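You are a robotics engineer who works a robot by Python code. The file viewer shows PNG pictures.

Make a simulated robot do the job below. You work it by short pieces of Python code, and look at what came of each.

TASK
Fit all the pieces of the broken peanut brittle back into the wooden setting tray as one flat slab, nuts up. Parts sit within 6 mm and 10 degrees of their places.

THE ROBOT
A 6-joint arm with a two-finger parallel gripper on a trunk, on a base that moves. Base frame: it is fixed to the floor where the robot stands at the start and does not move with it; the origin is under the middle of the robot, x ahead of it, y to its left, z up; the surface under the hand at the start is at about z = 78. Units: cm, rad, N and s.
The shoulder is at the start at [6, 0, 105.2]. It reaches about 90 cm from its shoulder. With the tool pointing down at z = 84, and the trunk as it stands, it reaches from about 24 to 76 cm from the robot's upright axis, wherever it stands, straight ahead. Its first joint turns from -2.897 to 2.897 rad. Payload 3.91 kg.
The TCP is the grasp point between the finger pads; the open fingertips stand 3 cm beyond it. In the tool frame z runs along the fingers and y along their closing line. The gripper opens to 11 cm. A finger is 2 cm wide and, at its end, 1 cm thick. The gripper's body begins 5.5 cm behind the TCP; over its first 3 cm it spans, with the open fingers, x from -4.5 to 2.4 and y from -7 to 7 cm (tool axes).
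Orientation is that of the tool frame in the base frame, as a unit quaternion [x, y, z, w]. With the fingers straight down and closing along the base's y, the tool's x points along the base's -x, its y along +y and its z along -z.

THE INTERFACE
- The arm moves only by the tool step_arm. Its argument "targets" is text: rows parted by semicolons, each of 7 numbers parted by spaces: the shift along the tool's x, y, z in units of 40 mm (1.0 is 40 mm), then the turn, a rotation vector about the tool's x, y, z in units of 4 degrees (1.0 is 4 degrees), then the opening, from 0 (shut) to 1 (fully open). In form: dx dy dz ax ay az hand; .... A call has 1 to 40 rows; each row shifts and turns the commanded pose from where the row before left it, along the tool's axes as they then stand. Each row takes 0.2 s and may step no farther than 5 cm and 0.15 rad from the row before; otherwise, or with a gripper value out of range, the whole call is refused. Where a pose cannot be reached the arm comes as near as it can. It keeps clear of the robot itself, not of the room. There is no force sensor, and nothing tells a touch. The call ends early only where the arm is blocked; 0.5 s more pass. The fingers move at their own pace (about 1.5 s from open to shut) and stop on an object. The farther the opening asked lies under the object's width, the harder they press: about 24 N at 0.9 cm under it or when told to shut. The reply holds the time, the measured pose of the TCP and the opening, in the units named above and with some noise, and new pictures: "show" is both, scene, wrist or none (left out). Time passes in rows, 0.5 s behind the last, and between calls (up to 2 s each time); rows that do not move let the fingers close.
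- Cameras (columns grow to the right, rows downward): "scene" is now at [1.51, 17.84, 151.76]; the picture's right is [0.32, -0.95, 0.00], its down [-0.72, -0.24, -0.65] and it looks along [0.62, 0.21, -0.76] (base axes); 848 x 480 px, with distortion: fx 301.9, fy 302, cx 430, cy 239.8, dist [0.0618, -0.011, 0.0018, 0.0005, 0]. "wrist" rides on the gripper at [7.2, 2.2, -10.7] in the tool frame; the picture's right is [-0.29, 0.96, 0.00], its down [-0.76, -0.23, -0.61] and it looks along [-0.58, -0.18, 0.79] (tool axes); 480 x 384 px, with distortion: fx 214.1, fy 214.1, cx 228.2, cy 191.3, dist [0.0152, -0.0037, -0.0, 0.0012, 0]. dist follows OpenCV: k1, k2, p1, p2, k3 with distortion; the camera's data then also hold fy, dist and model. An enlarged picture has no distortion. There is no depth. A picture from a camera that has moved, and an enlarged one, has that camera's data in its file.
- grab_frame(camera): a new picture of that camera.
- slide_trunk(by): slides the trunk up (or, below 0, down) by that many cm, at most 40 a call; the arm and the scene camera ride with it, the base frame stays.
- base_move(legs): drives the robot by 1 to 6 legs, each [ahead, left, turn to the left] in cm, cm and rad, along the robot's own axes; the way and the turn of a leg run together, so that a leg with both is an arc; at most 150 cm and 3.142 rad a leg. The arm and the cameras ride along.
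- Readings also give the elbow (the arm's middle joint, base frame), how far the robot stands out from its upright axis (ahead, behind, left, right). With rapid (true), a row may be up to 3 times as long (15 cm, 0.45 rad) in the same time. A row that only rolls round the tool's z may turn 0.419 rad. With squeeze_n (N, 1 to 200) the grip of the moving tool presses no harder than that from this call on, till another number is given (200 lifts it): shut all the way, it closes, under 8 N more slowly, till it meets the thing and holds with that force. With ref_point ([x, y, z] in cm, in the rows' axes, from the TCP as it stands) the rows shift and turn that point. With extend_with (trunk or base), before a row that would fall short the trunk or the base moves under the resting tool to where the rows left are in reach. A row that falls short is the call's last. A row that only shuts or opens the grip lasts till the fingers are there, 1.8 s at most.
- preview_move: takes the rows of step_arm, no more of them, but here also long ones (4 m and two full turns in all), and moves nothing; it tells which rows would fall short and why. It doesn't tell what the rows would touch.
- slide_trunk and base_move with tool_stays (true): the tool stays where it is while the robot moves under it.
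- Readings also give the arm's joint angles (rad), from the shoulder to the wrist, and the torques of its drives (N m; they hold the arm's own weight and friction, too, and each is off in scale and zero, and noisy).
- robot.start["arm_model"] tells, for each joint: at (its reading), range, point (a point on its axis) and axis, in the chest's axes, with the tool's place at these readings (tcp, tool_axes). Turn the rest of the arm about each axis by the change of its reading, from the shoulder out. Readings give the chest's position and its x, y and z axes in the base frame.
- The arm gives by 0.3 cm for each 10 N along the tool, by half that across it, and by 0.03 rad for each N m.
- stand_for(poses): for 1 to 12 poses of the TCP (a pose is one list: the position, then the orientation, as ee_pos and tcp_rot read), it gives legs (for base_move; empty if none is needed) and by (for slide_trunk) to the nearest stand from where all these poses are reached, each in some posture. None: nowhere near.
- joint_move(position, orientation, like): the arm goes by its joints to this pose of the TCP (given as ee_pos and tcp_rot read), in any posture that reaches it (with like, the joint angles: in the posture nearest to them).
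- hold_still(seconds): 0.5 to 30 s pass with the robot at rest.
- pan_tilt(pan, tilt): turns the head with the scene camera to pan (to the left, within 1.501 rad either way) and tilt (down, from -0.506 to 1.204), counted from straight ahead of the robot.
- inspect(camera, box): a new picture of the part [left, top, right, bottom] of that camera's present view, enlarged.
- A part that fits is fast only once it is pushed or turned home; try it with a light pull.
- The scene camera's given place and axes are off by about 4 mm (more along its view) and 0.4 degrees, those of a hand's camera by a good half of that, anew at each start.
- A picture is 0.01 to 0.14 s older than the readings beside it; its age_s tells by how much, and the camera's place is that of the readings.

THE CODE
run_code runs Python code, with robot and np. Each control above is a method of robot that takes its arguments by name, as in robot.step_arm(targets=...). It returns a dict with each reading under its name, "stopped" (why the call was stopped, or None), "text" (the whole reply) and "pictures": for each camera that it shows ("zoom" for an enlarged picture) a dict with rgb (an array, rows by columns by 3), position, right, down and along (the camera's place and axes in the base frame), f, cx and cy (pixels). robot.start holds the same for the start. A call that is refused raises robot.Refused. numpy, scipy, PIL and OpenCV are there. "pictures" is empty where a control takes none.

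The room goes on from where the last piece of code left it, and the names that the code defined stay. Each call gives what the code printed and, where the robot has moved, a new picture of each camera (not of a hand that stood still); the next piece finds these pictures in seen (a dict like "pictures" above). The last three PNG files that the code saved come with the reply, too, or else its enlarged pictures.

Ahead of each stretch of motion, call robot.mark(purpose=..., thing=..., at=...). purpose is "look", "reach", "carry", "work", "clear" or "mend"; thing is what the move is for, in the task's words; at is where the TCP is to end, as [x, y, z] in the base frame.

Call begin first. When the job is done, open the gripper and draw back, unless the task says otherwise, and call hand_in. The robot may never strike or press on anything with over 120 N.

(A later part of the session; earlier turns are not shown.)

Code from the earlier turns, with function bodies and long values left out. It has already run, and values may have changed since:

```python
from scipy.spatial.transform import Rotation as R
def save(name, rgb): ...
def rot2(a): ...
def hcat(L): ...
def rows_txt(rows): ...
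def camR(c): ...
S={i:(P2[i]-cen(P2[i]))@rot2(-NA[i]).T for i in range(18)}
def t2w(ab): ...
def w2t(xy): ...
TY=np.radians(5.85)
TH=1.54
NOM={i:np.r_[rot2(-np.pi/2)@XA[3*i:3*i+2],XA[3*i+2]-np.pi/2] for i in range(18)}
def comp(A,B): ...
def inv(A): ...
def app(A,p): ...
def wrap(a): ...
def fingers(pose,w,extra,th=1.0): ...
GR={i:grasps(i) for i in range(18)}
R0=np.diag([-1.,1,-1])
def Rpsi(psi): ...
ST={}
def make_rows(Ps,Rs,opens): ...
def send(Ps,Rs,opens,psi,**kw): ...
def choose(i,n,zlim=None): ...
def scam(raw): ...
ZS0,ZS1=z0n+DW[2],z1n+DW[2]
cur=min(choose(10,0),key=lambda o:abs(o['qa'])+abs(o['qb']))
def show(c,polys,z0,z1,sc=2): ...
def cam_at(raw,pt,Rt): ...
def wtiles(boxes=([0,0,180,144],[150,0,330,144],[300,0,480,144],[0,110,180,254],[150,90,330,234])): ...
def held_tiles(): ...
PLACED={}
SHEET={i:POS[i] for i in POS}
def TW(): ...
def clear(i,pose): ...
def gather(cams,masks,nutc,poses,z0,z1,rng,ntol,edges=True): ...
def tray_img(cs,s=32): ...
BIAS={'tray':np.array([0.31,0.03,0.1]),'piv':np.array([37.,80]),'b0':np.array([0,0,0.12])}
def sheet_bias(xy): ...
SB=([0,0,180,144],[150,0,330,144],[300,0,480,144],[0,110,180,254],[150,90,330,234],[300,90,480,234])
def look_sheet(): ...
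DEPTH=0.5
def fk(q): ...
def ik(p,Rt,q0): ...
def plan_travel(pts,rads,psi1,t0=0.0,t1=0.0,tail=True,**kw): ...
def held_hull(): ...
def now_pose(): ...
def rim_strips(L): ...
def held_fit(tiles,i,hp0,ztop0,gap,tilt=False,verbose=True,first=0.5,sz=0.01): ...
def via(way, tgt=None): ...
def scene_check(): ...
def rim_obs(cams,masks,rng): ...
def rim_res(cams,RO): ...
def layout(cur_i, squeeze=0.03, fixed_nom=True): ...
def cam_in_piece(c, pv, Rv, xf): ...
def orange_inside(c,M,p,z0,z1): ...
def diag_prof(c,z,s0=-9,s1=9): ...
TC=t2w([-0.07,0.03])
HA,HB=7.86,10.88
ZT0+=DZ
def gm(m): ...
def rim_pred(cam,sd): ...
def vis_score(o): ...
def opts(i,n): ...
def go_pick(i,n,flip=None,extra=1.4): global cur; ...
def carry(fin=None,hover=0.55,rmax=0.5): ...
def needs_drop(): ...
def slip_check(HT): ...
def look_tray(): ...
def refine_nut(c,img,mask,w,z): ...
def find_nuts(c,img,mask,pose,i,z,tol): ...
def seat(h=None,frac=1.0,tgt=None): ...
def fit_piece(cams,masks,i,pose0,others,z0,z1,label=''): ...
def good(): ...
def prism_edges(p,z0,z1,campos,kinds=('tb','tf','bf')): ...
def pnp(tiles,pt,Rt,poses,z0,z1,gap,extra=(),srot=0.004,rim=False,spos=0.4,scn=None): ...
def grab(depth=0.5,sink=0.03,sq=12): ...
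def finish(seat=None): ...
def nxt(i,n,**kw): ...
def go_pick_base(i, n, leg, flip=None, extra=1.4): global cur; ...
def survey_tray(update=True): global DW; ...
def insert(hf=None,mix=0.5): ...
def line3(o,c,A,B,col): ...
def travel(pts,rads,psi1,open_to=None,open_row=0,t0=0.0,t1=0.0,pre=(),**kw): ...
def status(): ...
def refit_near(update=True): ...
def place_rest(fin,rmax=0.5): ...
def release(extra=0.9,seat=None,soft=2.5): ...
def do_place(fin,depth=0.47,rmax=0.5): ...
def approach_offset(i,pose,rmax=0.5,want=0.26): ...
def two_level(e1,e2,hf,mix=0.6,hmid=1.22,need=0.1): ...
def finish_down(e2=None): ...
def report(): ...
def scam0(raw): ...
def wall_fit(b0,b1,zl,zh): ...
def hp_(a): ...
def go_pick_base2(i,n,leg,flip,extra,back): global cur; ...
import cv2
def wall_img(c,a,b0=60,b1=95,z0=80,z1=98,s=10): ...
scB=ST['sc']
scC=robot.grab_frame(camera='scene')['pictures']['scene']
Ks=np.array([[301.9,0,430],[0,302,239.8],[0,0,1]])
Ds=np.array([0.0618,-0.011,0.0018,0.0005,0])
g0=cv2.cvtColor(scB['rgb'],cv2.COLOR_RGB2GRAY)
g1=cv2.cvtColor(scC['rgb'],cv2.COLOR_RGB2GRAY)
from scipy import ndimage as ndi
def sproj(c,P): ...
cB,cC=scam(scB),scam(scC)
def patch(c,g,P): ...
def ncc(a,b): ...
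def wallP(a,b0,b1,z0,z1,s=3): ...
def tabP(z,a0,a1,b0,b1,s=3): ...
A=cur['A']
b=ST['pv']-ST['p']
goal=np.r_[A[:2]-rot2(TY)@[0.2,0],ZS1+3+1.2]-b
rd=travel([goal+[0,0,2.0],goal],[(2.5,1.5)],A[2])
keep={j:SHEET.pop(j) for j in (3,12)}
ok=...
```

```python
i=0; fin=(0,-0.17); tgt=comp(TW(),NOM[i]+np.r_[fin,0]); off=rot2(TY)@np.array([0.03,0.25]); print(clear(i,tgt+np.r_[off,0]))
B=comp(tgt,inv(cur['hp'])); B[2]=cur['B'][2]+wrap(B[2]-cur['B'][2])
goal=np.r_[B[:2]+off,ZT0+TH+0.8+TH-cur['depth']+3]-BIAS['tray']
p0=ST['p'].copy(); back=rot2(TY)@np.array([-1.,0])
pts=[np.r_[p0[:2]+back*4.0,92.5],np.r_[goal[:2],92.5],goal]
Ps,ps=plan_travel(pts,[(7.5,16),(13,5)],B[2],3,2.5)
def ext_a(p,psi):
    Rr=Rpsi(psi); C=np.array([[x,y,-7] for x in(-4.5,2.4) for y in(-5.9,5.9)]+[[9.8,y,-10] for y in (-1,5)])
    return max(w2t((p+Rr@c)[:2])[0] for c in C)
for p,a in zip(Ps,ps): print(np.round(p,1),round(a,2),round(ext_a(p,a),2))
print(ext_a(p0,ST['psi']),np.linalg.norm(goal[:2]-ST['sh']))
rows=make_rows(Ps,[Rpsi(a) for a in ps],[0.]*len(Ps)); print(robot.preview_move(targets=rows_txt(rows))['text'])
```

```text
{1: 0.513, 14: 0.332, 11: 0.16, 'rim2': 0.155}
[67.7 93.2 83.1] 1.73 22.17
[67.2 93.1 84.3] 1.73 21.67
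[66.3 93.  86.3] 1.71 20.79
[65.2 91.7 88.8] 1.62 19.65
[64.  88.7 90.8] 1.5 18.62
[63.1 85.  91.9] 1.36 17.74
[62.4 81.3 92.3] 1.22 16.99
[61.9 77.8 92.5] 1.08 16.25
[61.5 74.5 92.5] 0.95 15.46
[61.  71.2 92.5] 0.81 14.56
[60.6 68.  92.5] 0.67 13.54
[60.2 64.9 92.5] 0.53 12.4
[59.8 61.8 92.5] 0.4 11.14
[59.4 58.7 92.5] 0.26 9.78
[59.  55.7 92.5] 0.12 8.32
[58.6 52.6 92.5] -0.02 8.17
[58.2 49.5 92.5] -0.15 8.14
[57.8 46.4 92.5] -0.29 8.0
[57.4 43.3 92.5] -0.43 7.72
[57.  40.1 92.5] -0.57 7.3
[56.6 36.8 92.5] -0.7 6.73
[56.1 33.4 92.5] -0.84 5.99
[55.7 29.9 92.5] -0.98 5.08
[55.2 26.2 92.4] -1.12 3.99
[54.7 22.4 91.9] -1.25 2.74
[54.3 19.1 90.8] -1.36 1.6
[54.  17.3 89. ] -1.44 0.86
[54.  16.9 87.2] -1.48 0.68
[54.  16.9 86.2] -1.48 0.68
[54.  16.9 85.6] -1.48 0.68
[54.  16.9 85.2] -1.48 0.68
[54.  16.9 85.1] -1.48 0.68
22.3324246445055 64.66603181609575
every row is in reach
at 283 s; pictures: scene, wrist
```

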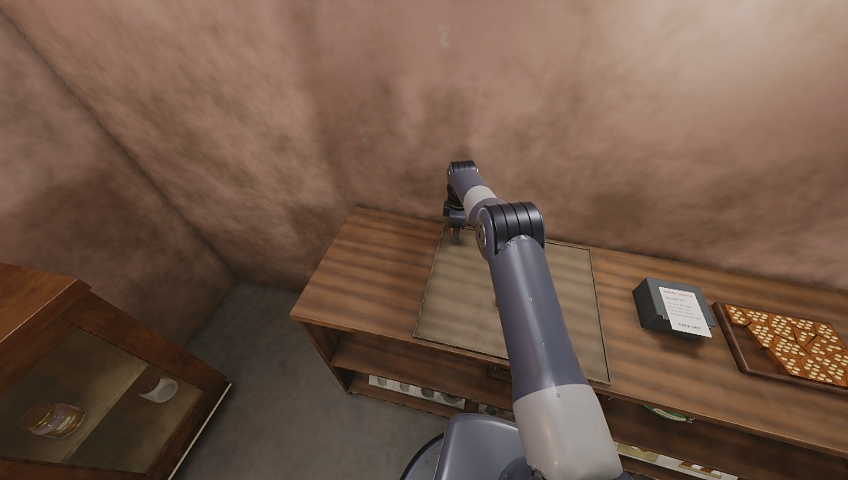

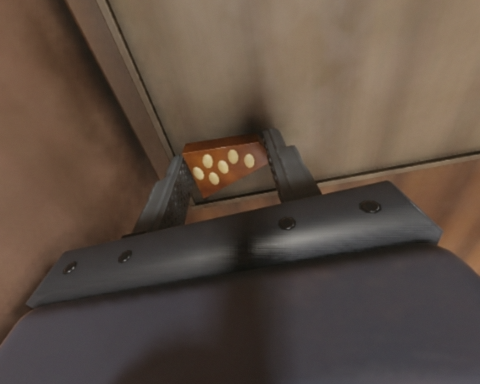

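```python
cur['tgt'],cur['off']=tgt,off
robot.mark(purpose='carry',thing='peanut brittle piece',at=[float(v) for v in np.r_[B[:2],ZT0+TH+3.1]])
rd=send(Ps,[Rpsi(a) for a in ps],[0.]*len(Ps),B[2])
SHEET.pop(0,None); ST['pv'],ST['Rv']=ST['p']+BIAS['tray'],ST['R']
look_tray(); print(good(),ST['pv']-ST['p']); save('a.png',ST['dbg'])
```

```text
t 290.2 stopped None ee [53.83, 17.18, 85.7] ee-cmd [-0.14  0.24  0.64] gap 5.35 q [0.791, 1.241, 0.0, 0.654, -0.007, 1.241, 0.698]
 slip 0.006 of 6 nuts
 pnp d [-0.288  0.122  0.323] [-0.0059  0.0038 -0.002 ] nuts 38 n 186 inl 183 med 0.0042 sd [0.009 0.015 0.023] ids [1, 7, 8, 11, 14, 16]
  scene nuts 0 n 8 med 0.013 depth change 0.019
  rims {0: (10, 0.03), 1: (6, -0.076)}
 now-target (a,b) [-0.252  0.399] -0.002 bottom over floor 2.69 tips over tops 2.05 gaps {14: 0.545, 11: 0.46, 'rim2': -0.134} bias [-0.018  0.122  0.763]
True [-0.01812432  0.12217958  0.76268862]
at 290 s; pictures: scene, wrist, a.png
```

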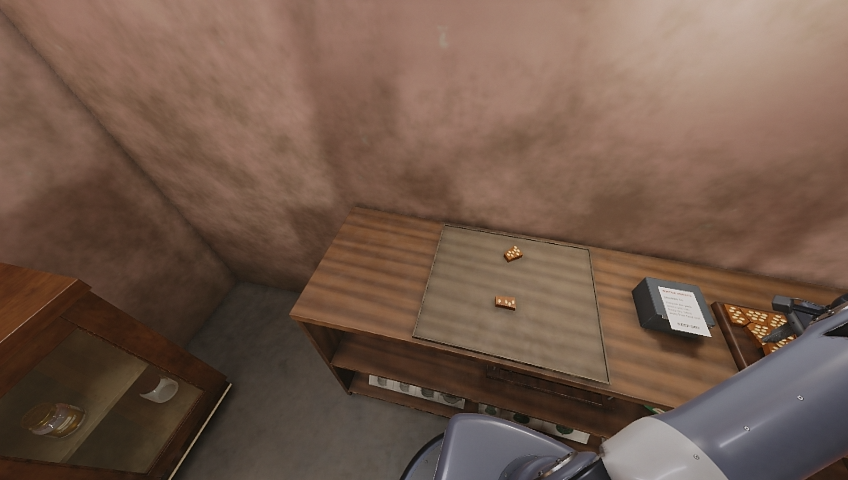

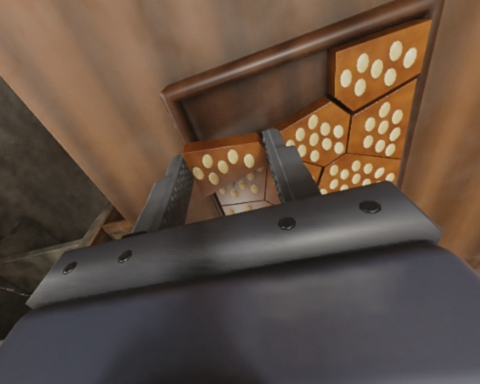

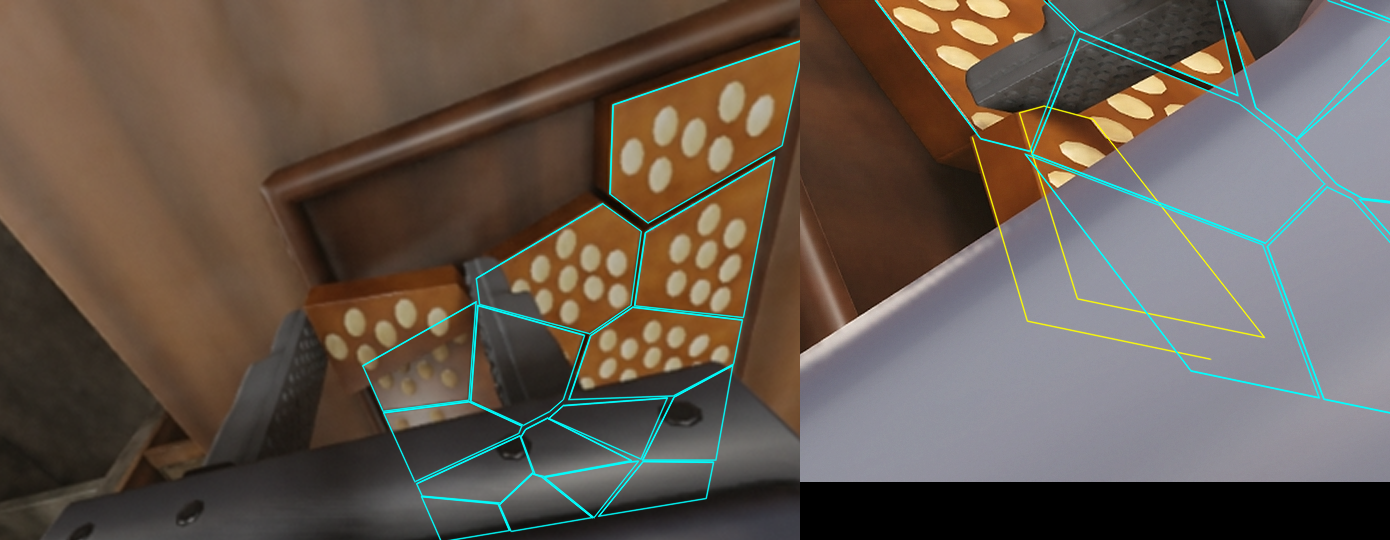

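```python
BIAS_T=np.array([-0.02,0.12,0.76]); BIAS_M=np.array([-0.02,0.16,0.74]); BIAS['tray']=BIAS_T.copy()
print(needs_drop(),cur['depth'])
two_level((-0.08,0.4),(0.0,0.35),cur['depth']+0.22,mix=0.5); print(good()); refit_near(update=False); save('a.png',ST['dbg'])
```

```text
True 0.6296091199927383
 level 1 gaps {14: 0.507, 11: 0.284, 'rim2': 0.045} level 2 {14: 0.436, 11: 0.2, 'rim2': 0.125}
 shift [ 0.258 -0.037 -1.466] 0.002
t 291.6 stopped None ee [54.15, 16.95, 83.96] ee-cmd [-0.08  0.05  0.37] gap 5.35 q [0.789, 1.276, 0.0, 0.632, -0.007, 1.229, 0.7]
 slip 0.005 of 6 nuts
 pnp d [ 0.144 -0.022 -0.085] [-0.0053  0.0036 -0.0038] nuts 30 n 155 inl 153 med 0.0039 sd [0.008 0.015 0.023] ids [1, 7, 8, 11, 14, 16]
  scene nuts 1 n 13 med 0.014 depth change -0.037
  rims {0: (9, 0.03), 1: (6, -0.073), 2: (6, -0.088)}
 now-target (a,b) [0.136 0.298] -0.002 bottom over floor 1.1 tips over tops 0.5 gaps {1: 0.519, 14: 0.34, 11: 0.064, 'rim2': 0.255} bias [0.125 0.119 0.678]
True
  near 1 [ 0.007 -0.001 -0.001] 0 4 4 False
  near 14 [-0.013  0.031 -0.009] 1 6 6 False
  near 11 [ 0.002  0.004 -0.002] 10 46 44 True
at 292 s; pictures: scene, wrist, a.png
```

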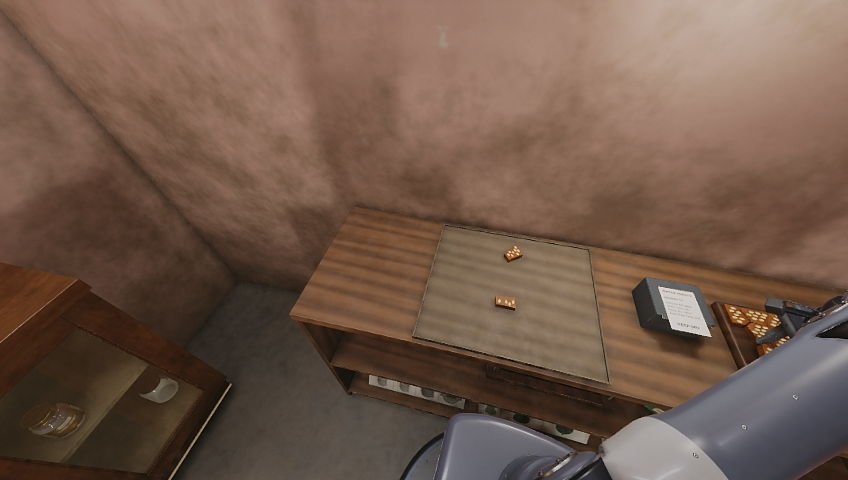

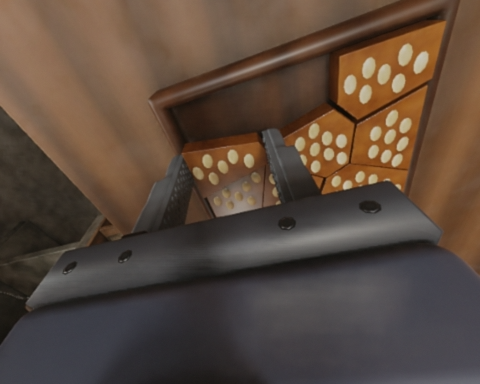

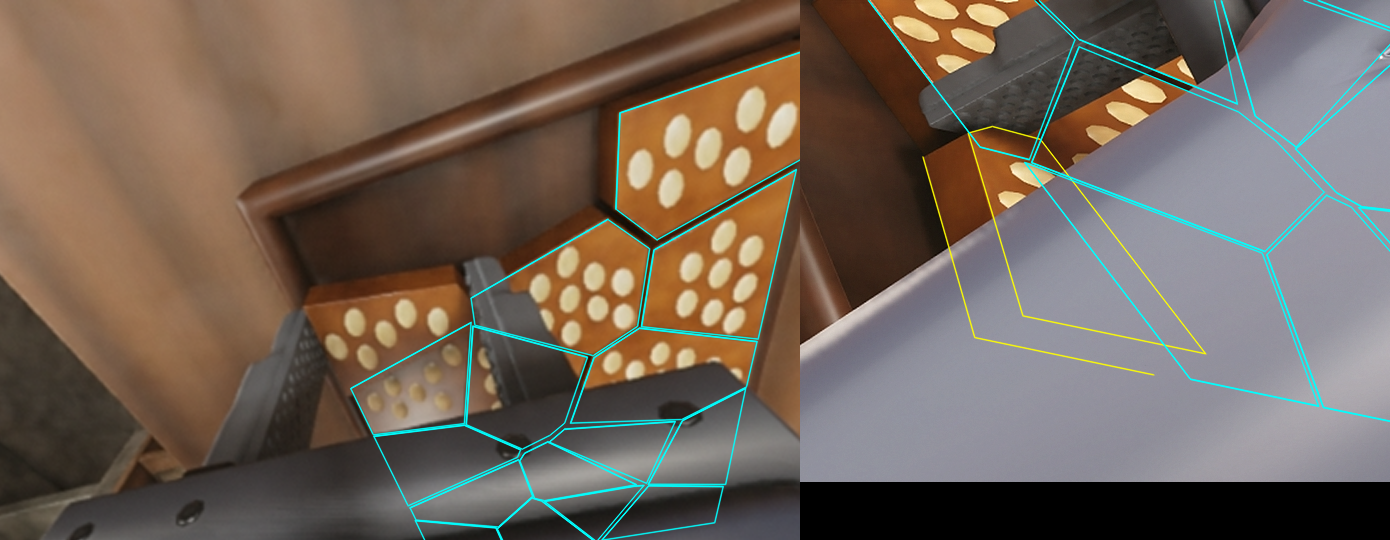

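```python
cur['hf']=0.83
via([(0.1,0.25,1.0),(0.07,0.12,0.88),(0.03,0.02,0.83),(0.03,0.0,0.83)]); look_tray(); print(good()); refit_near(update=False); save('a.png',ST['dbg'])
```

```text
shift [-0.074 -0.303 -0.267] 0.0018
t 292.5 stopped None ee [54.07, 16.52, 83.81] ee-cmd [-0.09 -0.08  0.49] gap 5.35 q [0.794, 1.288, 0.0, 0.614, -0.005, 1.234, 0.695]
 slip 0.005 of 6 nuts
 pnp d [-0.023  0.014 -0.055] [-0.0043  0.0034 -0.0048] nuts 30 n 157 inl 157 med 0.0034 sd [0.007 0.014 0.023] ids [1, 7, 8, 11, 14, 16]
  scene nuts 0 n 11 med 0.009 depth change 0.001
  rims {0: (9, 0.04), 1: (5, -0.079), 2: (4, -0.09)}
 now-target (a,b) [0.012 0.024] -0.001 bottom over floor 0.78 tips over tops 0.18 gaps {1: 0.294, 14: 0.115, 11: 0.162, 'rim2': 0.133} bias [0.102 0.133 0.623]
True
  near 1 [ 0.008 -0.001 -0.002] 0 3 3 False
  near 14 [-0.011  0.04  -0.012] 1 6 6 False
  near 11 [ 0.001  0.002 -0.002] 11 52 52 True
at 293 s; pictures: scene, wrist, a.png
```

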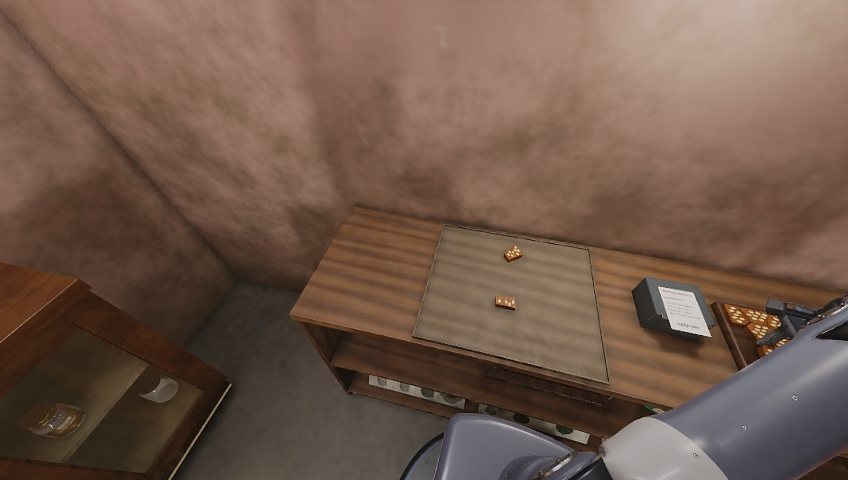

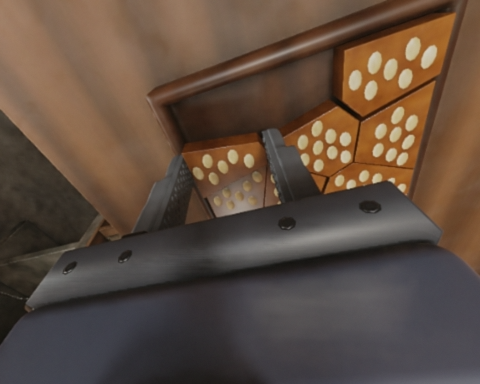

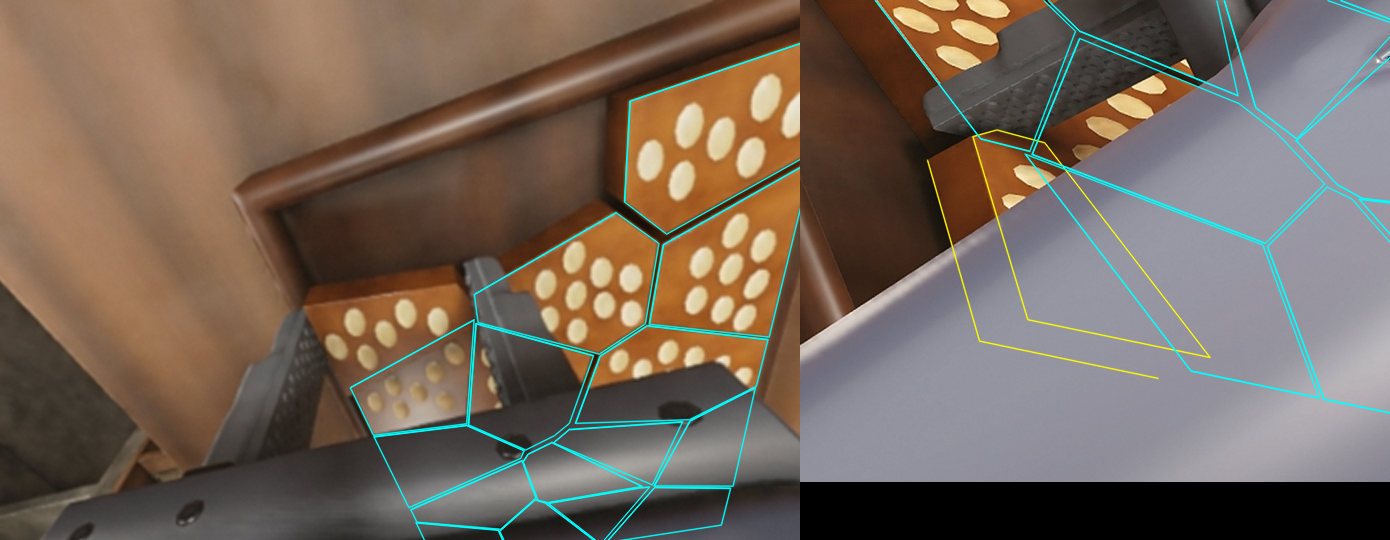

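```python
finish(); save('a.png',ST['dbg']); refit_near(update=False); status()
for i in (3,12):
    for n in range(len(GR[i])):
        print(i,n)
        for o in opts(i,n): print('     w',round(o['w'],2),o['over'],np.round(o['gp'],2))
print(ST['psi'])
```

```text
t 293.4 stopped None ee [54.05, 16.55, 83.81] ee-cmd [-0.11 -0.05  0.49] gap 6.29 q [0.794, 1.29, 0.0, 0.613, -0.007, 1.237, 0.696]
 after release [-0.051 -0.013 -0.002] 12 92 92 True
  near 1 [ 0.008 -0.001 -0.002] 0 4 4 False
  near 14 [-0.011  0.037 -0.011] 1 8 8 False
  near 11 [ 0.002  0.003 -0.002] 9 43 43 True
{10: [-0.15, -0.14, 0.0], 13: [-0.06, -0.0, -0.01], 4: [-0.01, -0.11, -0.0], 6: [-0.18, -0.24, 0.0], 9: [0.01, -0.11, 0.0], 5: [-0.08, -0.32, 0.01], 15: [-0.04, -0.08, 0.0], 2: [0.05, -0.14, 0.01], 17: [-0.08, -0.27, 0.06], 8: [0.01, -0.22, 0.0], 1: [-0.08, -0.14, 0.0], 14: [-0.02, -0.13, -0.0], 7: [0.01, -0.29, 0.01], 11: [0.01, -0.27, 0.01], 16: [0.13, -0.12, -0.01], 0: [-0.04, -0.15, -0.0]}
3 0
 option [65.69 74.72  0.74] [58.96 19.62 -1.48] q7 -0.53 0.78 vis 10 camwall 4.6
 option [65.69 74.72 -2.41] [58.96 19.62  1.66] q7 2.61 -2.36 vis 52 camwall 20.0
     w 5.01 [11, 12, 16] [ 0.    0.17 -0.09]
     w 5.01 [11, 12, 16] [0.   0.17 3.05]
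3 1
 option [65.66 74.67 -2.43] [58.93 19.68  1.64] q7 2.63 -2.34 vis 51 camwall 20.0
 option [65.66 74.67  0.71] [58.93 19.68 -1.5 ] q7 -0.51 0.8 vis 11 camwall 4.5
     w 5.02 [11, 12, 16] [-0.06  0.16  3.03]
     w 5.02 [11, 12, 16] [-0.06  0.16  6.17]
3 2
 option [66.29 73.96  2.6 ] [57.99 19.6   0.38] q7 -2.41 -1.09 vis 80 camwall 20.4
 option [66.29 73.96 -0.54] [57.99 19.6  -2.76] q7 0.74 2.05 vis 61 camwall 5.2
     w 3.81 [11] [-0.15 -0.78  1.77]
     w 3.81 [11] [-0.15 -0.78  4.91]
12 0
 option [48.57 74.03  0.22] [53.77 19.34  1.66] q7 0.05 -2.42 vis 60 camwall -14.2
 option [48.57 74.03  3.36] [53.77 19.34 -1.48] q7 -3.09 0.72 vis 19 camwall 4.6
     w 5.06 [3] [-0.    0.12  0.04]
     w 5.06 [3] [-0.    0.12  3.18]
12 1
 option [48.56 74.01  3.38] [53.78 19.32 -1.47] q7 -3.1 0.71 vis 18 camwall 4.6
 option [48.56 74.01  0.24] [53.78 19.32  1.67] q7 0.04 -2.43 vis 60 camwall -14.2
     w 5.06 [3] [-0.02  0.1  -3.08]
     w 5.06 [3] [-0.02  0.1   0.06]
12 2
 option [48.52 73.9   1.81] [53.88 19.27 -3.04] q7 -1.54 2.28 vis 47 camwall -3.6
 option [48.52 73.9  -1.33] [53.88 19.27  0.1 ] q7 1.6 -0.86 vis 42 camwall -6.2
     w 2.93 [0] [-0.07  0.    1.63]
     w 2.93 [0] [-0.07  0.    4.77]
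12 3
 option [48.67 73.93 -1.47] [ 5.387e+01  1.943e+01 -4.000e-02] q7 1.74 -0.72 vis 33 camwall -4.7
 option [48.67 73.93  1.67] [53.87 19.43 -3.18] q7 -1.4 2.42 vis 45 camwall -4.7
     w 2.93 [0] [ 0.08  0.01 -1.65]
     w 2.93 [0] [0.08 0.01 1.49]
-1.4756850466521758
at 293 s; pictures: scene, wrist, a.png
```

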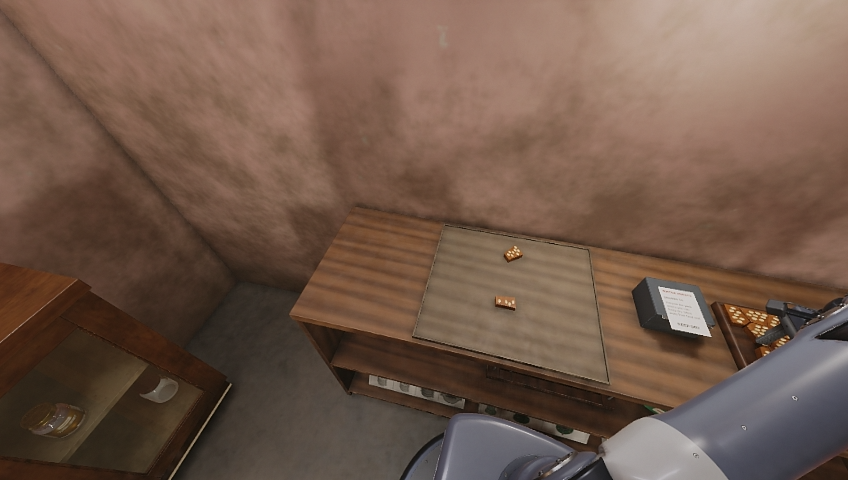

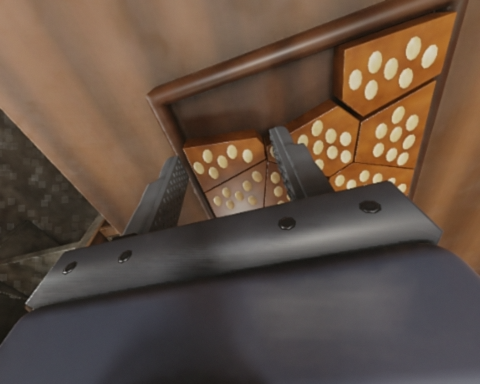

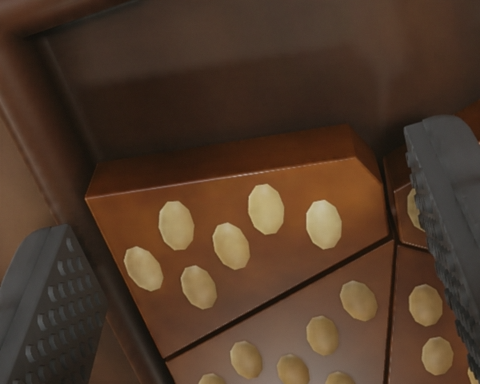

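```python
from PIL import Image, ImageDraw
def dg(i,n):
    s=36; im=Image.new('RGB',(420,640),'white'); d=ImageDraw.Draw(im)
    def px(P): Q=np.array([w2t(p) for p in P]); return [((13-q[1])*s,(8.8-q[0])*s) for q in Q]
    d.polygon(px([t2w(q) for q in [(-HA,-HB),(HA,-HB),(HA,HB),(-HA,HB)]]),outline='brown')
    for j,p in PLACED.items(): d.polygon(px(app(p,S[j])),outline='black',fill=(230,200,160)); d.text(px([p[:2]])[0],str(j),fill='black')
    for j in (3,12):
        t=comp(TW(),NOM[j]+np.r_[0,-0.1,0]); d.polygon(px(app(t,S[j])),outline='blue'); d.text(px([t[:2]])[0],str(j),fill='blue')
    o=choose(i,n)[0]; t=comp(TW(),NOM[i]+np.r_[0,-0.1,0])
    for f in fingers(comp(t,o['gp']),o['w'],0): d.polygon(px(f),outline='red')
    d.text((5,5),f'{i},{n}',fill='red')
    return np.array(im)
save('a.png',hcat([dg(3,0),dg(3,2),dg(12,0),dg(12,2)]))
print(GR[3]); print(GR[12])
for fin in [(0.05,-0.1),(0.08,-0.1),(0.1,-0.1),(0.1,-0.15),(0.1,-0.05)]:
    tgt=comp(TW(),NOM[3]+np.r_[fin,0]); off=approach_offset(3,tgt,0.5); print(fin,clear(3,tgt),np.round(off@rot2(TY),2),clear(3,tgt+np.r_[off,0]))
```

```text
[{'i': 3, 'k': 1, 'cost': np.float64(0.6136754653747144), 'w': np.float64(5.014321739161052), 'al': np.float64(1.2583427341932005), 'mg': 0, 'off': np.float64(-0.013008046639258364), 'pose': array([ 0.00320021,  0.17323885, -0.09361598]), 'over': [11, 12, 16]}, {'i': 3, 'k': 4, 'cost': np.float64(0.676537196634303), 'w': np.float64(5.015624711594946), 'al': np.float64(1.2583427341936129), 'mg': 0, 'off': np.float64(0.075869777898814), 'pose': array([-0.0581536 ,  0.15698925,  3.02601445]), 'over': [11, 12, 16]}, {'i': 3, 'k': 3, 'cost': np.float64(1.653979144538078), 'w': np.float64(3.809166065480513), 'al': np.float64(5.199101917058194), 'mg': 0, 'off': np.float64(-0.7380509911734225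), 'pose': array([-0.15041661, -0.78289108,  1.76864921]), 'over': [11]}]
[{'i': 12, 'k': 1, 'cost': np.float64(0.5739877932932398), 'w': np.float64(5.064015656563453), 'al': np.float64(0.8710124502249262), 'mg': 0, 'off': np.float64(0.004306797275245744), 'pose': array([-0.00049667,  0.11531575,  0.04166319]), 'over': [3]}, {'i': 12, 'k': 3, 'cost': np.float64(0.5827148683900849), 'w': np.float64(5.06372718850612), 'al': np.float64(0.8710124502249617), 'mg': 0, 'off': np.float64(0.013033872372087973), 'pose': array([-0.01868534,  0.0989057 , -3.08472743]), 'over': [3]}, {'i': 12, 'k': 2, 'cost': np.float64(1.1555342416595757), 'w': np.float64(2.9300263517576832), 'al': np.float64(8.079216870885052), 'mg': 0, 'off': np.float64(0.009196891988771494), 'pose': array([-0.07369301,  0.00488365,  1.62947392]), 'over': [0]}, {'i': 12, 'k': 0, 'cost': np.float64(1.1598408902837303), 'w': np.float64(2.929494796030755), 'al': np.float64(8.079216870884657), 'mg': 0, 'off': np.float64(-0.013503540612957554), 'pose': array([ 0.08180824,  0.00679879, -1.65312767]), 'over': [0]}]
(0.05, -0.1) {11: 0.287, 16: 0.234, 0: 0.204, 'rim1': 0.248} [0. 0.] {11: 0.287, 16: 0.234, 0: 0.204, 'rim1': 0.248}
(0.08, -0.1) {11: 0.279, 16: 0.204, 0: 0.231, 'rim1': 0.248} [-0.04  0.03] {11: 0.322, 16: 0.242, 0: 0.213, 'rim1': 0.214}
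(0.1, -0.1) {11: 0.273, 16: 0.184, 0: 0.249, 'rim1': 0.248} [-0.04  0.03] {11: 0.31, 16: 0.228, 0: 0.222, 'rim1': 0.222}
(0.1, -0.15) {11: 0.225, 16: 0.182, 0: 0.226, 'rim1': 0.298} [-0.03  0.04] {11: 0.272, 16: 0.213, 0: 0.218, 'rim1': 0.257}
(0.1, -0.05) {11: 0.322, 16: 0.186, 0: 0.271, 'rim1': 0.198} [-0.04 -0.03] {11: 0.303, 16: 0.225, 0: 0.222, 'rim1': 0.228}
at 293 s; pictures: a.png
```

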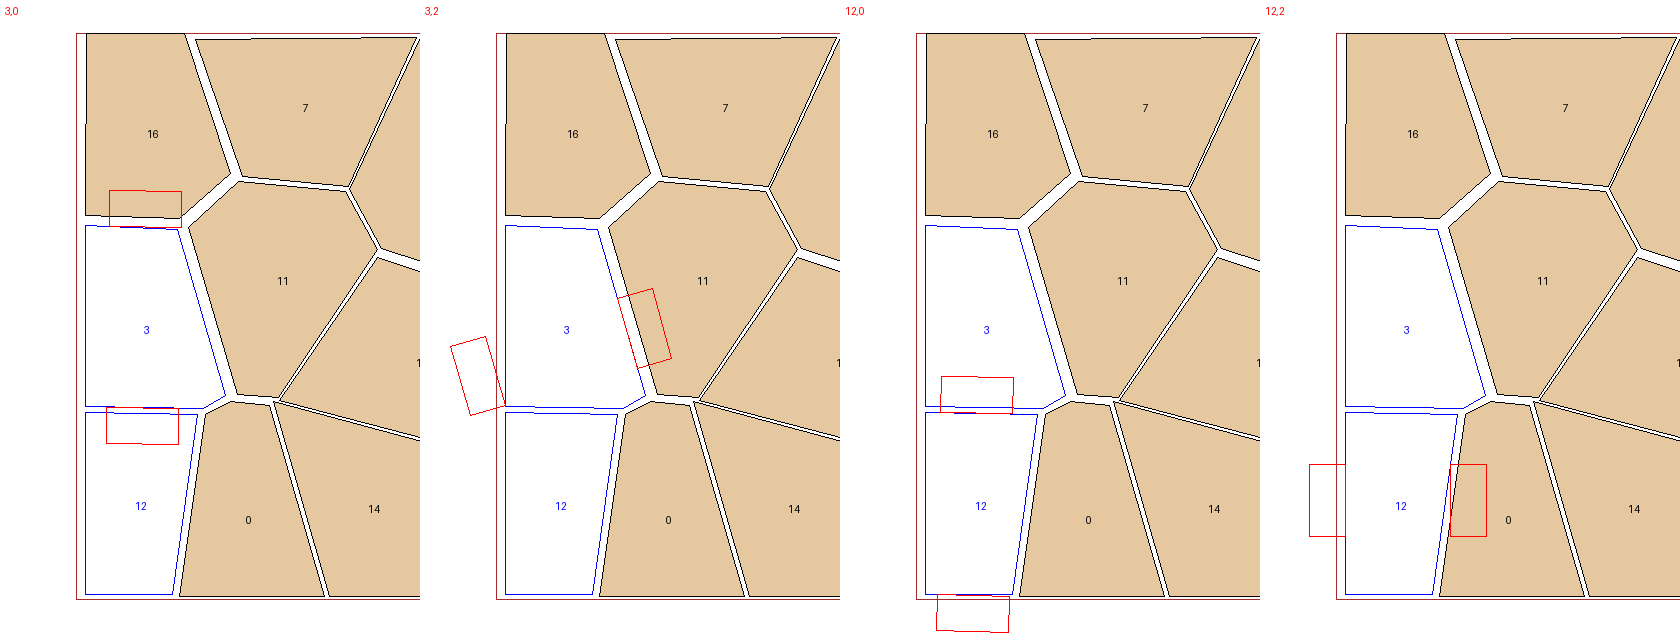

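```python
BIAS_T=np.array([0.03,0.12,0.72]); BIAS_M=np.array([0.11,0.13,0.65]); BIAS['tray']=BIAS_T.copy(); BIAS['b0']=np.array([0.,0.04,0.25])
nxt(3,0,flip=0); print(ST['pv']-ST['p'])
```

```text
option [65.69 74.72  0.74] [58.96 19.62 -1.48] q7 -0.53 0.78 vis 10 camwall 4.6
 option [65.69 74.72 -2.41] [58.96 19.62  1.66] q7 2.61 -2.36 vis 52 camwall 20.0
rows 25
t 299.5 stopped None ee [65.58, 74.77, 84.27] ee-cmd [-0.09  0.14 -0.14] gap 6.29 q [-0.199, 1.096, 0.0, 1.002, -0.007, 1.045, -0.525]
 pnp d [-0.077  0.105 -0.115] [ 0.0001  0.0009 -0.0001] nuts 9 n 57 inl 56 med 0.0044 sd [0.019 0.017 0.03 ] ids [3]
 piece 3 [ 0. -0.  0.] 9 57 56 True
 finger room (9, -1)
 scene shift [0.002 0.008]
 tray 0 moved [ 0.008 -0.023  0.001] 12 84 76 True
 gaps 0 {1: 0.278, 14: 0.11, 11: 0.202, 'rim2': 0.09}
{10: [-0.15, -0.14, 0.0], 13: [-0.06, -0.0, -0.01], 4: [-0.01, -0.11, -0.0], 6: [-0.18, -0.24, 0.0], 9: [0.01, -0.11, 0.0], 5: [-0.08, -0.32, 0.01], 15: [-0.04, -0.08, 0.0], 2: [0.04, -0.14, 0.01], 17: [-0.08, -0.27, 0.06], 8: [0.01, -0.22, 0.0], 1: [-0.08, -0.14, 0.0], 14: [-0.02, -0.13, -0.0], 7: [0.01, -0.29, 0.01], 11: [0.02, -0.27, 0.01], 16: [0.13, -0.12, -0.0], 0: [-0.03, -0.18, -0.0]}
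[-0.05295693  0.20196865  0.13499248]
at 299 s; pictures: scene, wrist, a.png
```

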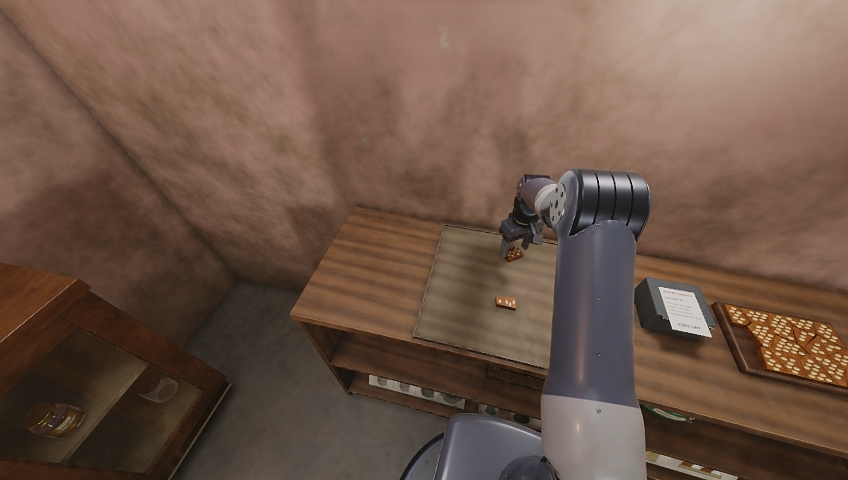

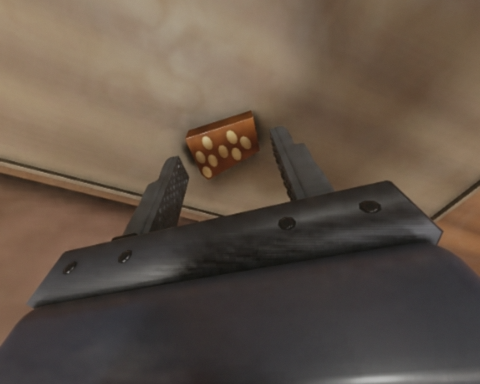

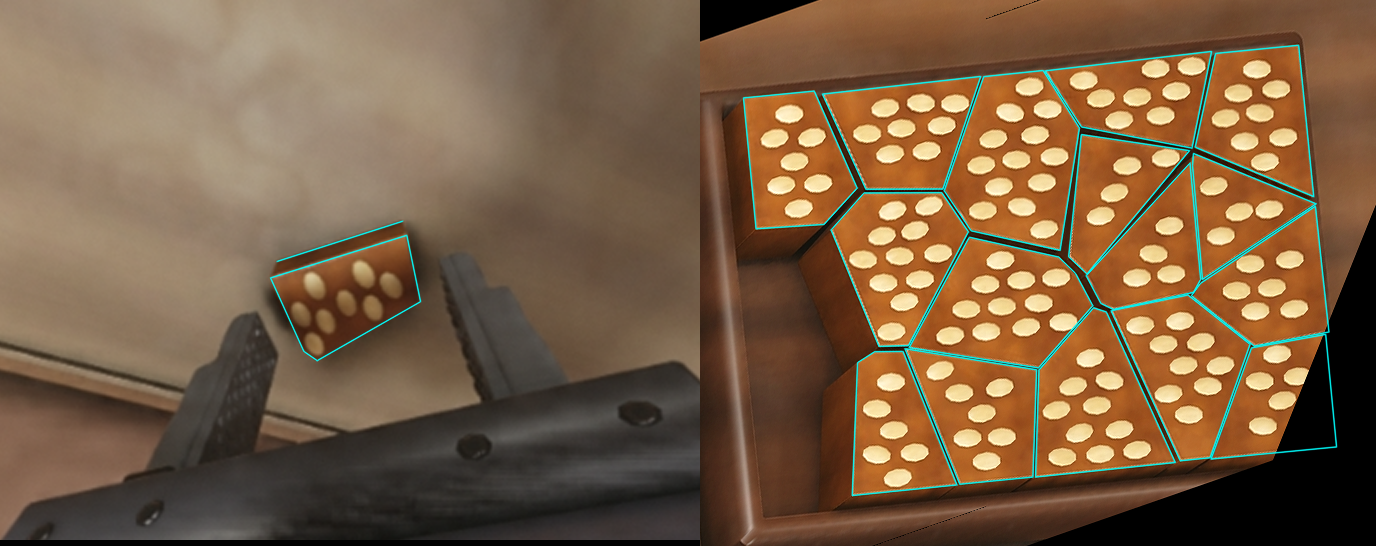

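```python
keep={j:SHEET.pop(j) for j in (12,)}
try: ok=grab(0.42)
finally: SHEET.update(keep)
print(ok,cur['depth'],cur['hp'],inv(cur['gp'])); save('a.png',ST['dbg'])
tgt=comp(TW(),NOM[3]+np.r_[0.08,-0.12,0])
for e in [(0,0),(-0.03,0.2),(-0.05,0.3),(-0.08,0.35),(-0.1,0.4)]: print(e,clear(3,tgt+np.r_[rot2(TY)@e,0]))
```

```text
t 301.5 stopped None ee [65.43, 74.47, 83.11] ee-cmd [-0.31 -0.05  0.17] gap 4.96 q [-0.197, 1.119, 0.0, 1.0, -0.009, 1.026, -0.527]
 held d [ 0.16  -0.009  0.005 -0.213  0.     0.   ] depth 0.207 nuts 14 n 64 inl 64 med 0.0023
 width 5.01 gap 4.96
False 0.20706461088587025 [ 0.17350786 -0.18173419  0.09824278] [ 0.01300805 -0.17277943  0.09361598]
(0, 0) {11: 0.263, 16: 0.204, 0: 0.227, 'rim1': 0.268}
(-0.03, 0.2) {11: 0.464, 16: 0.242, 0: 0.299, 'rim1': 0.068}
(-0.05, 0.3) {11: 0.566, 16: 0.266, 0: 0.334, 'rim1': -0.032}
(-0.08, 0.35) {16: 0.297, 0: 0.334, 'rim1': -0.082}
(-0.1, 0.4) {16: 0.319, 0: 0.343, 'rim1': -0.132}
at 302 s; pictures: scene, wrist, a.png
```

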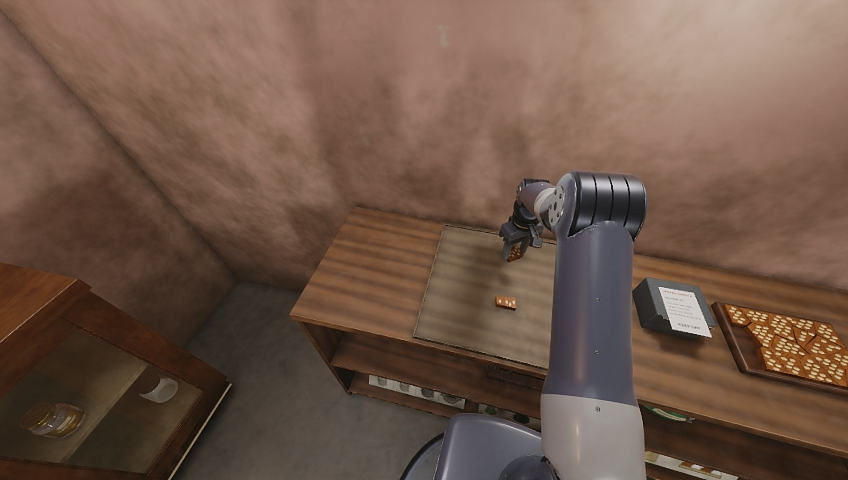

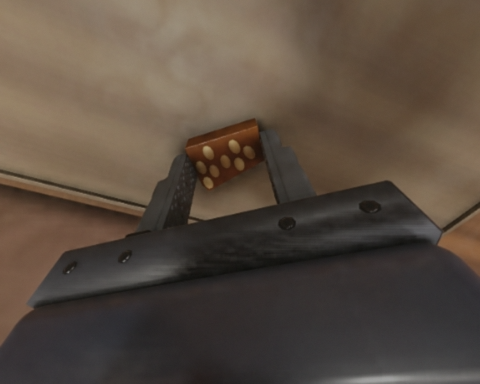

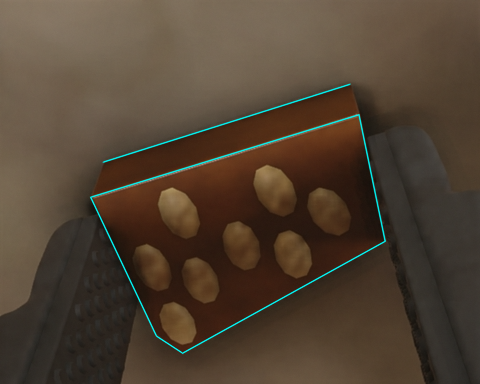

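```python
def deepen(dz,sq=12):
    i=cur['i']; p0=ST['p'].copy(); psi=ST['psi']; o=(cur['w']+0.5)/11
    robot.mark(purpose='mend',thing='peanut brittle piece',at=[float(v) for v in p0-[0,0,dz]])
    p1=p0-[0,0,dz]
    rd=send([p0,p0-[0,0,dz*0.7],p1,p1,p1],[Rpsi(psi)]*5,[o,o,o,o,0.],psi,squeeze_n=sq)
    gap=rd['finger_gap']; HT=held_tiles(); TL=wtiles(SB)
    xf=held_fit(HT+[TL[4]],i,cur['hp'],-3+cur['depth']+dz,gap,tilt=False,sz=0.1); cur['hp'],cur['depth'],cur['xf']=xf[:3],xf[3]+3,xf; cur['xg']=xf.copy(); cur['sdepth']=0.06; cur['gap']=gap
    ST['dbg']=show(cam_at(HT[0],np.zeros(3),R0),[app(xf[:3],S[i])],xf[3]-TH,xf[3],sc=1)[0]; cur['HT0']=HT; cur['dbg0']=ST['dbg']
deepen(0.24); print(cur['depth'],cur['hp']); save('a.png',ST['dbg'])
```

```text
t 303.3 stopped None ee [65.54, 74.41, 82.72] ee-cmd [-0.2  -0.11  0.02] gap 4.96 q [-0.197, 1.124, 0.0, 1.0, -0.009, 1.019, -0.525]
 held d [-0.081 -0.002 -0.001  0.043  0.     0.   ] depth 0.49 nuts 14 n 63 inl 63 med 0.003
0.49016485159979517 [ 0.0928093  -0.18366344  0.09719222]
at 303 s; pictures: scene, wrist, a.png
```

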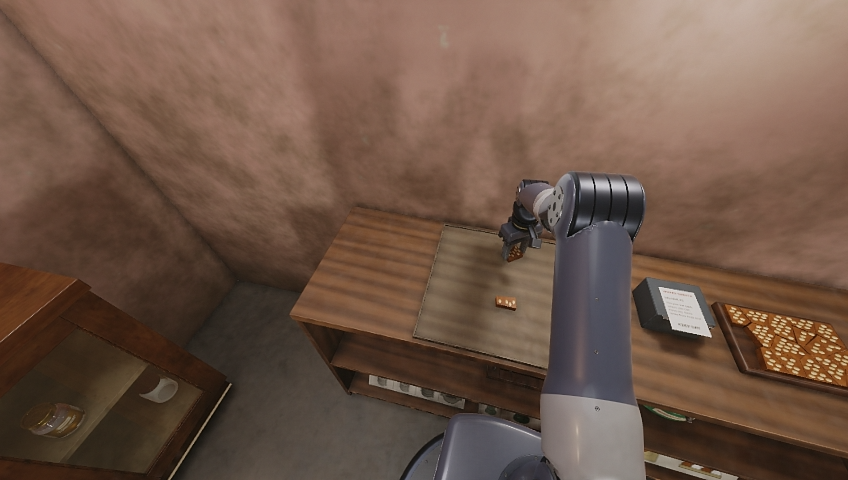

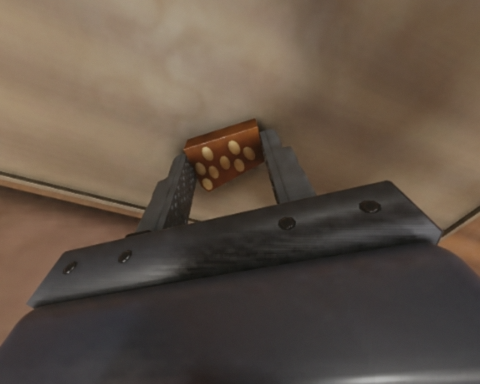

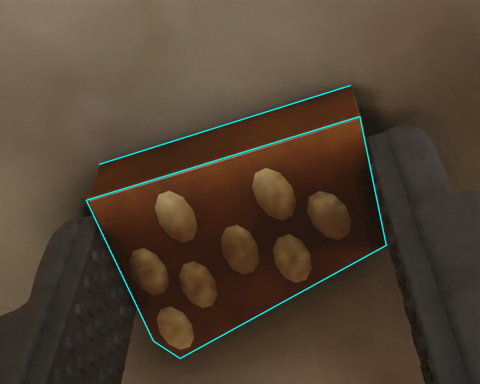

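```python
carry(fin=(0.08,-0.12),hover=0.65); print(good(),ST['pv']-ST['p']); refit_near(update=False); save('a.png',ST['dbg'])
```

```text
target [ 0.08 -0.12  0.  ] {11: 0.263, 16: 0.204, 0: 0.227, 'rim1': 0.268} entry [-0.03  0.04] {11: 0.312, 16: 0.231, 0: 0.224, 'rim1': 0.225}
rows 25
t 309.1 stopped None ee [58.99, 19.54, 85.2] ee-cmd [-0.    0.03  0.45] gap 4.95 q [0.71, 1.333, 0.0, 0.476, -0.005, 1.332, 0.782]
 slip 0.005 of 8 nuts
 pnp d [ 0.129 -0.151 -0.088] [-0.0006  0.0045  0.0018] nuts 23 n 109 inl 107 med 0.0044 sd [0.016 0.013 0.014] ids [0, 1, 7, 11, 14, 16]
  scene nuts 2 n 19 med 0.015 depth change 0.005
  rims {0: (8, 0.06), 1: (6, 0.024), 2: (2, -0.055)}
 now-target (a,b) [ 0.078 -0.118] 0.002 bottom over floor 2.11 tips over tops 1.61 gaps {11: 0.134, 16: 0.128, 0: 0.238, 'rim1': 0.387} bias [ 0.159 -0.031  0.632]
True [ 0.15913846 -0.03081093  0.63212177]
  near 11 [-0.     0.003 -0.   ] 5 14 14 True
  near 16 [-0.001 -0.004  0.004] 16 71 71 True
  near 0 [-0.001  0.008 -0.001] 0 3 3 False
at 309 s; pictures: scene, wrist, a.png
```

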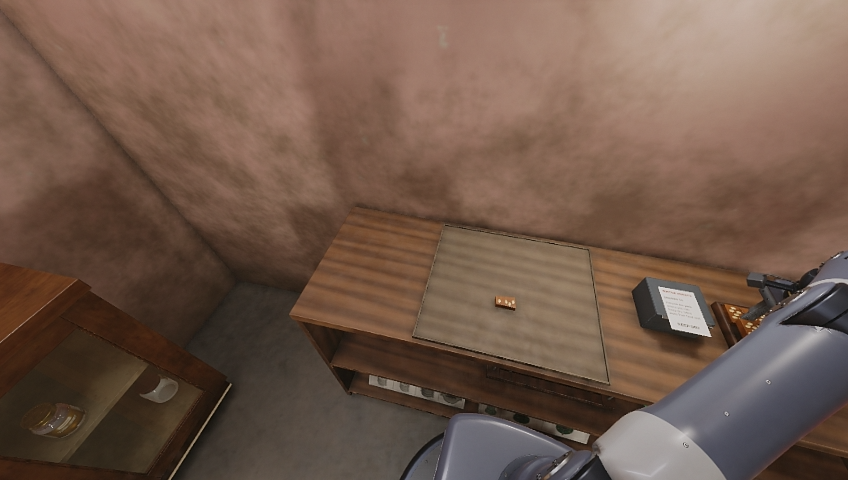

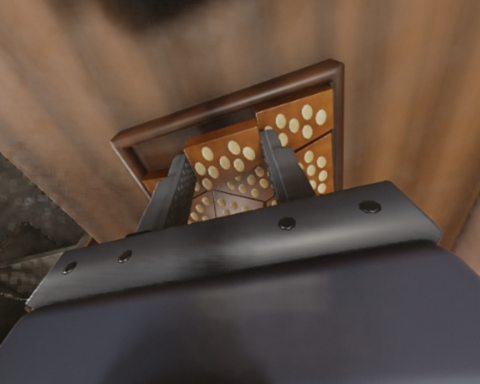

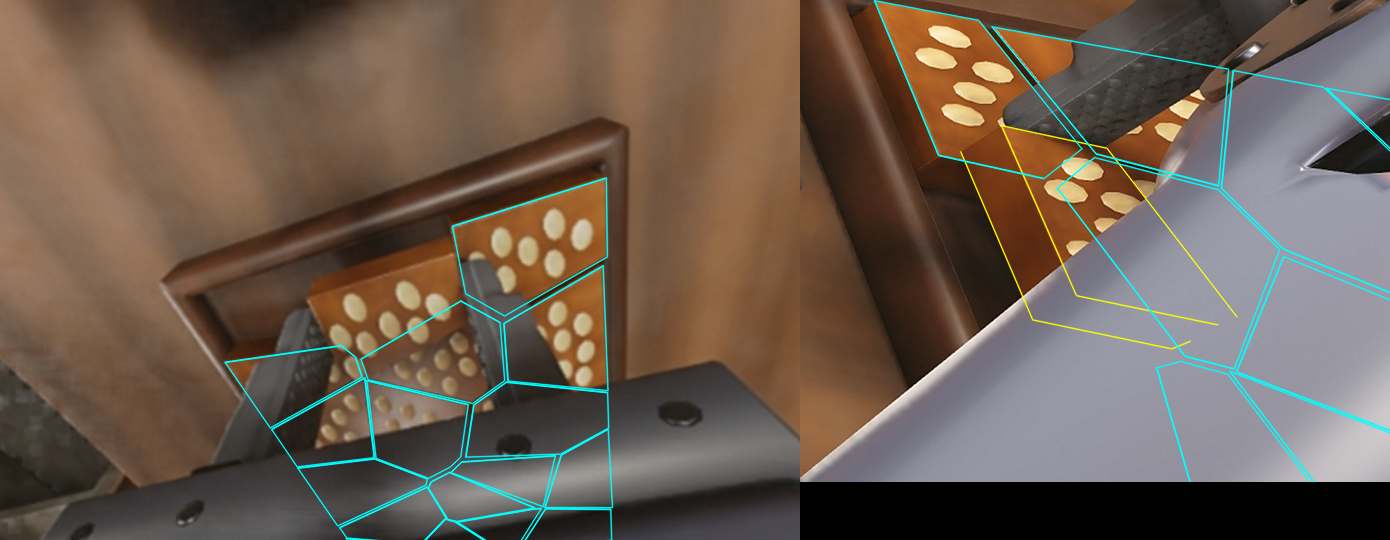

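```python
BIAS_M=np.array([0.14,0.0,0.62])
two_level((-0.08,0.2),(-0.07,0.15),cur['depth']+0.24,mix=0.4,hmid=1.2); print(good()); refit_near(update=False); save('a.png',ST['dbg'])
```

```text
level 1 gaps {11: 0.478, 16: 0.292, 0: 0.256, 'rim1': 0.068} level 2 {11: 0.427, 16: 0.28, 0: 0.239, 'rim1': 0.118}
 shift [-0.163  0.24  -0.908] -0.0018
t 310.3 stopped None ee [58.84, 19.73, 84.24] ee-cmd [ 0.01 -0.02  0.4 ] gap 4.95 q [0.71, 1.335, 0.0, 0.501, -0.005, 1.306, 0.782]
 slip 0.005 of 8 nuts
 pnp d [ 0.011  0.068 -0.029] [-0.0003  0.0028  0.0052] nuts 14 n 84 inl 80 med 0.0046 sd [0.017 0.015 0.017] ids [0, 1, 7, 11, 14, 16]
  scene nuts 3 n 20 med 0.012 depth change -0.003
  rims {0: (7, 0.07), 1: (4, 0.059), 2: (2, -0.027)}
 now-target (a,b) [-0.044  0.215] 0.003 bottom over floor 1.17 tips over tops 0.68 gaps {11: 0.491, 16: 0.258, 0: 0.292, 'rim1': 0.049} bias [0.163 0.05  0.603]
True
  near 11 [-0.01  -0.    -0.007] 3 9 9 False
  near 16 [-0.001 -0.004  0.002] 10 62 58 True
  near 0 [-0.02   0.002  0.003] 0 3 3 False
at 310 s; pictures: scene, wrist, a.png
```

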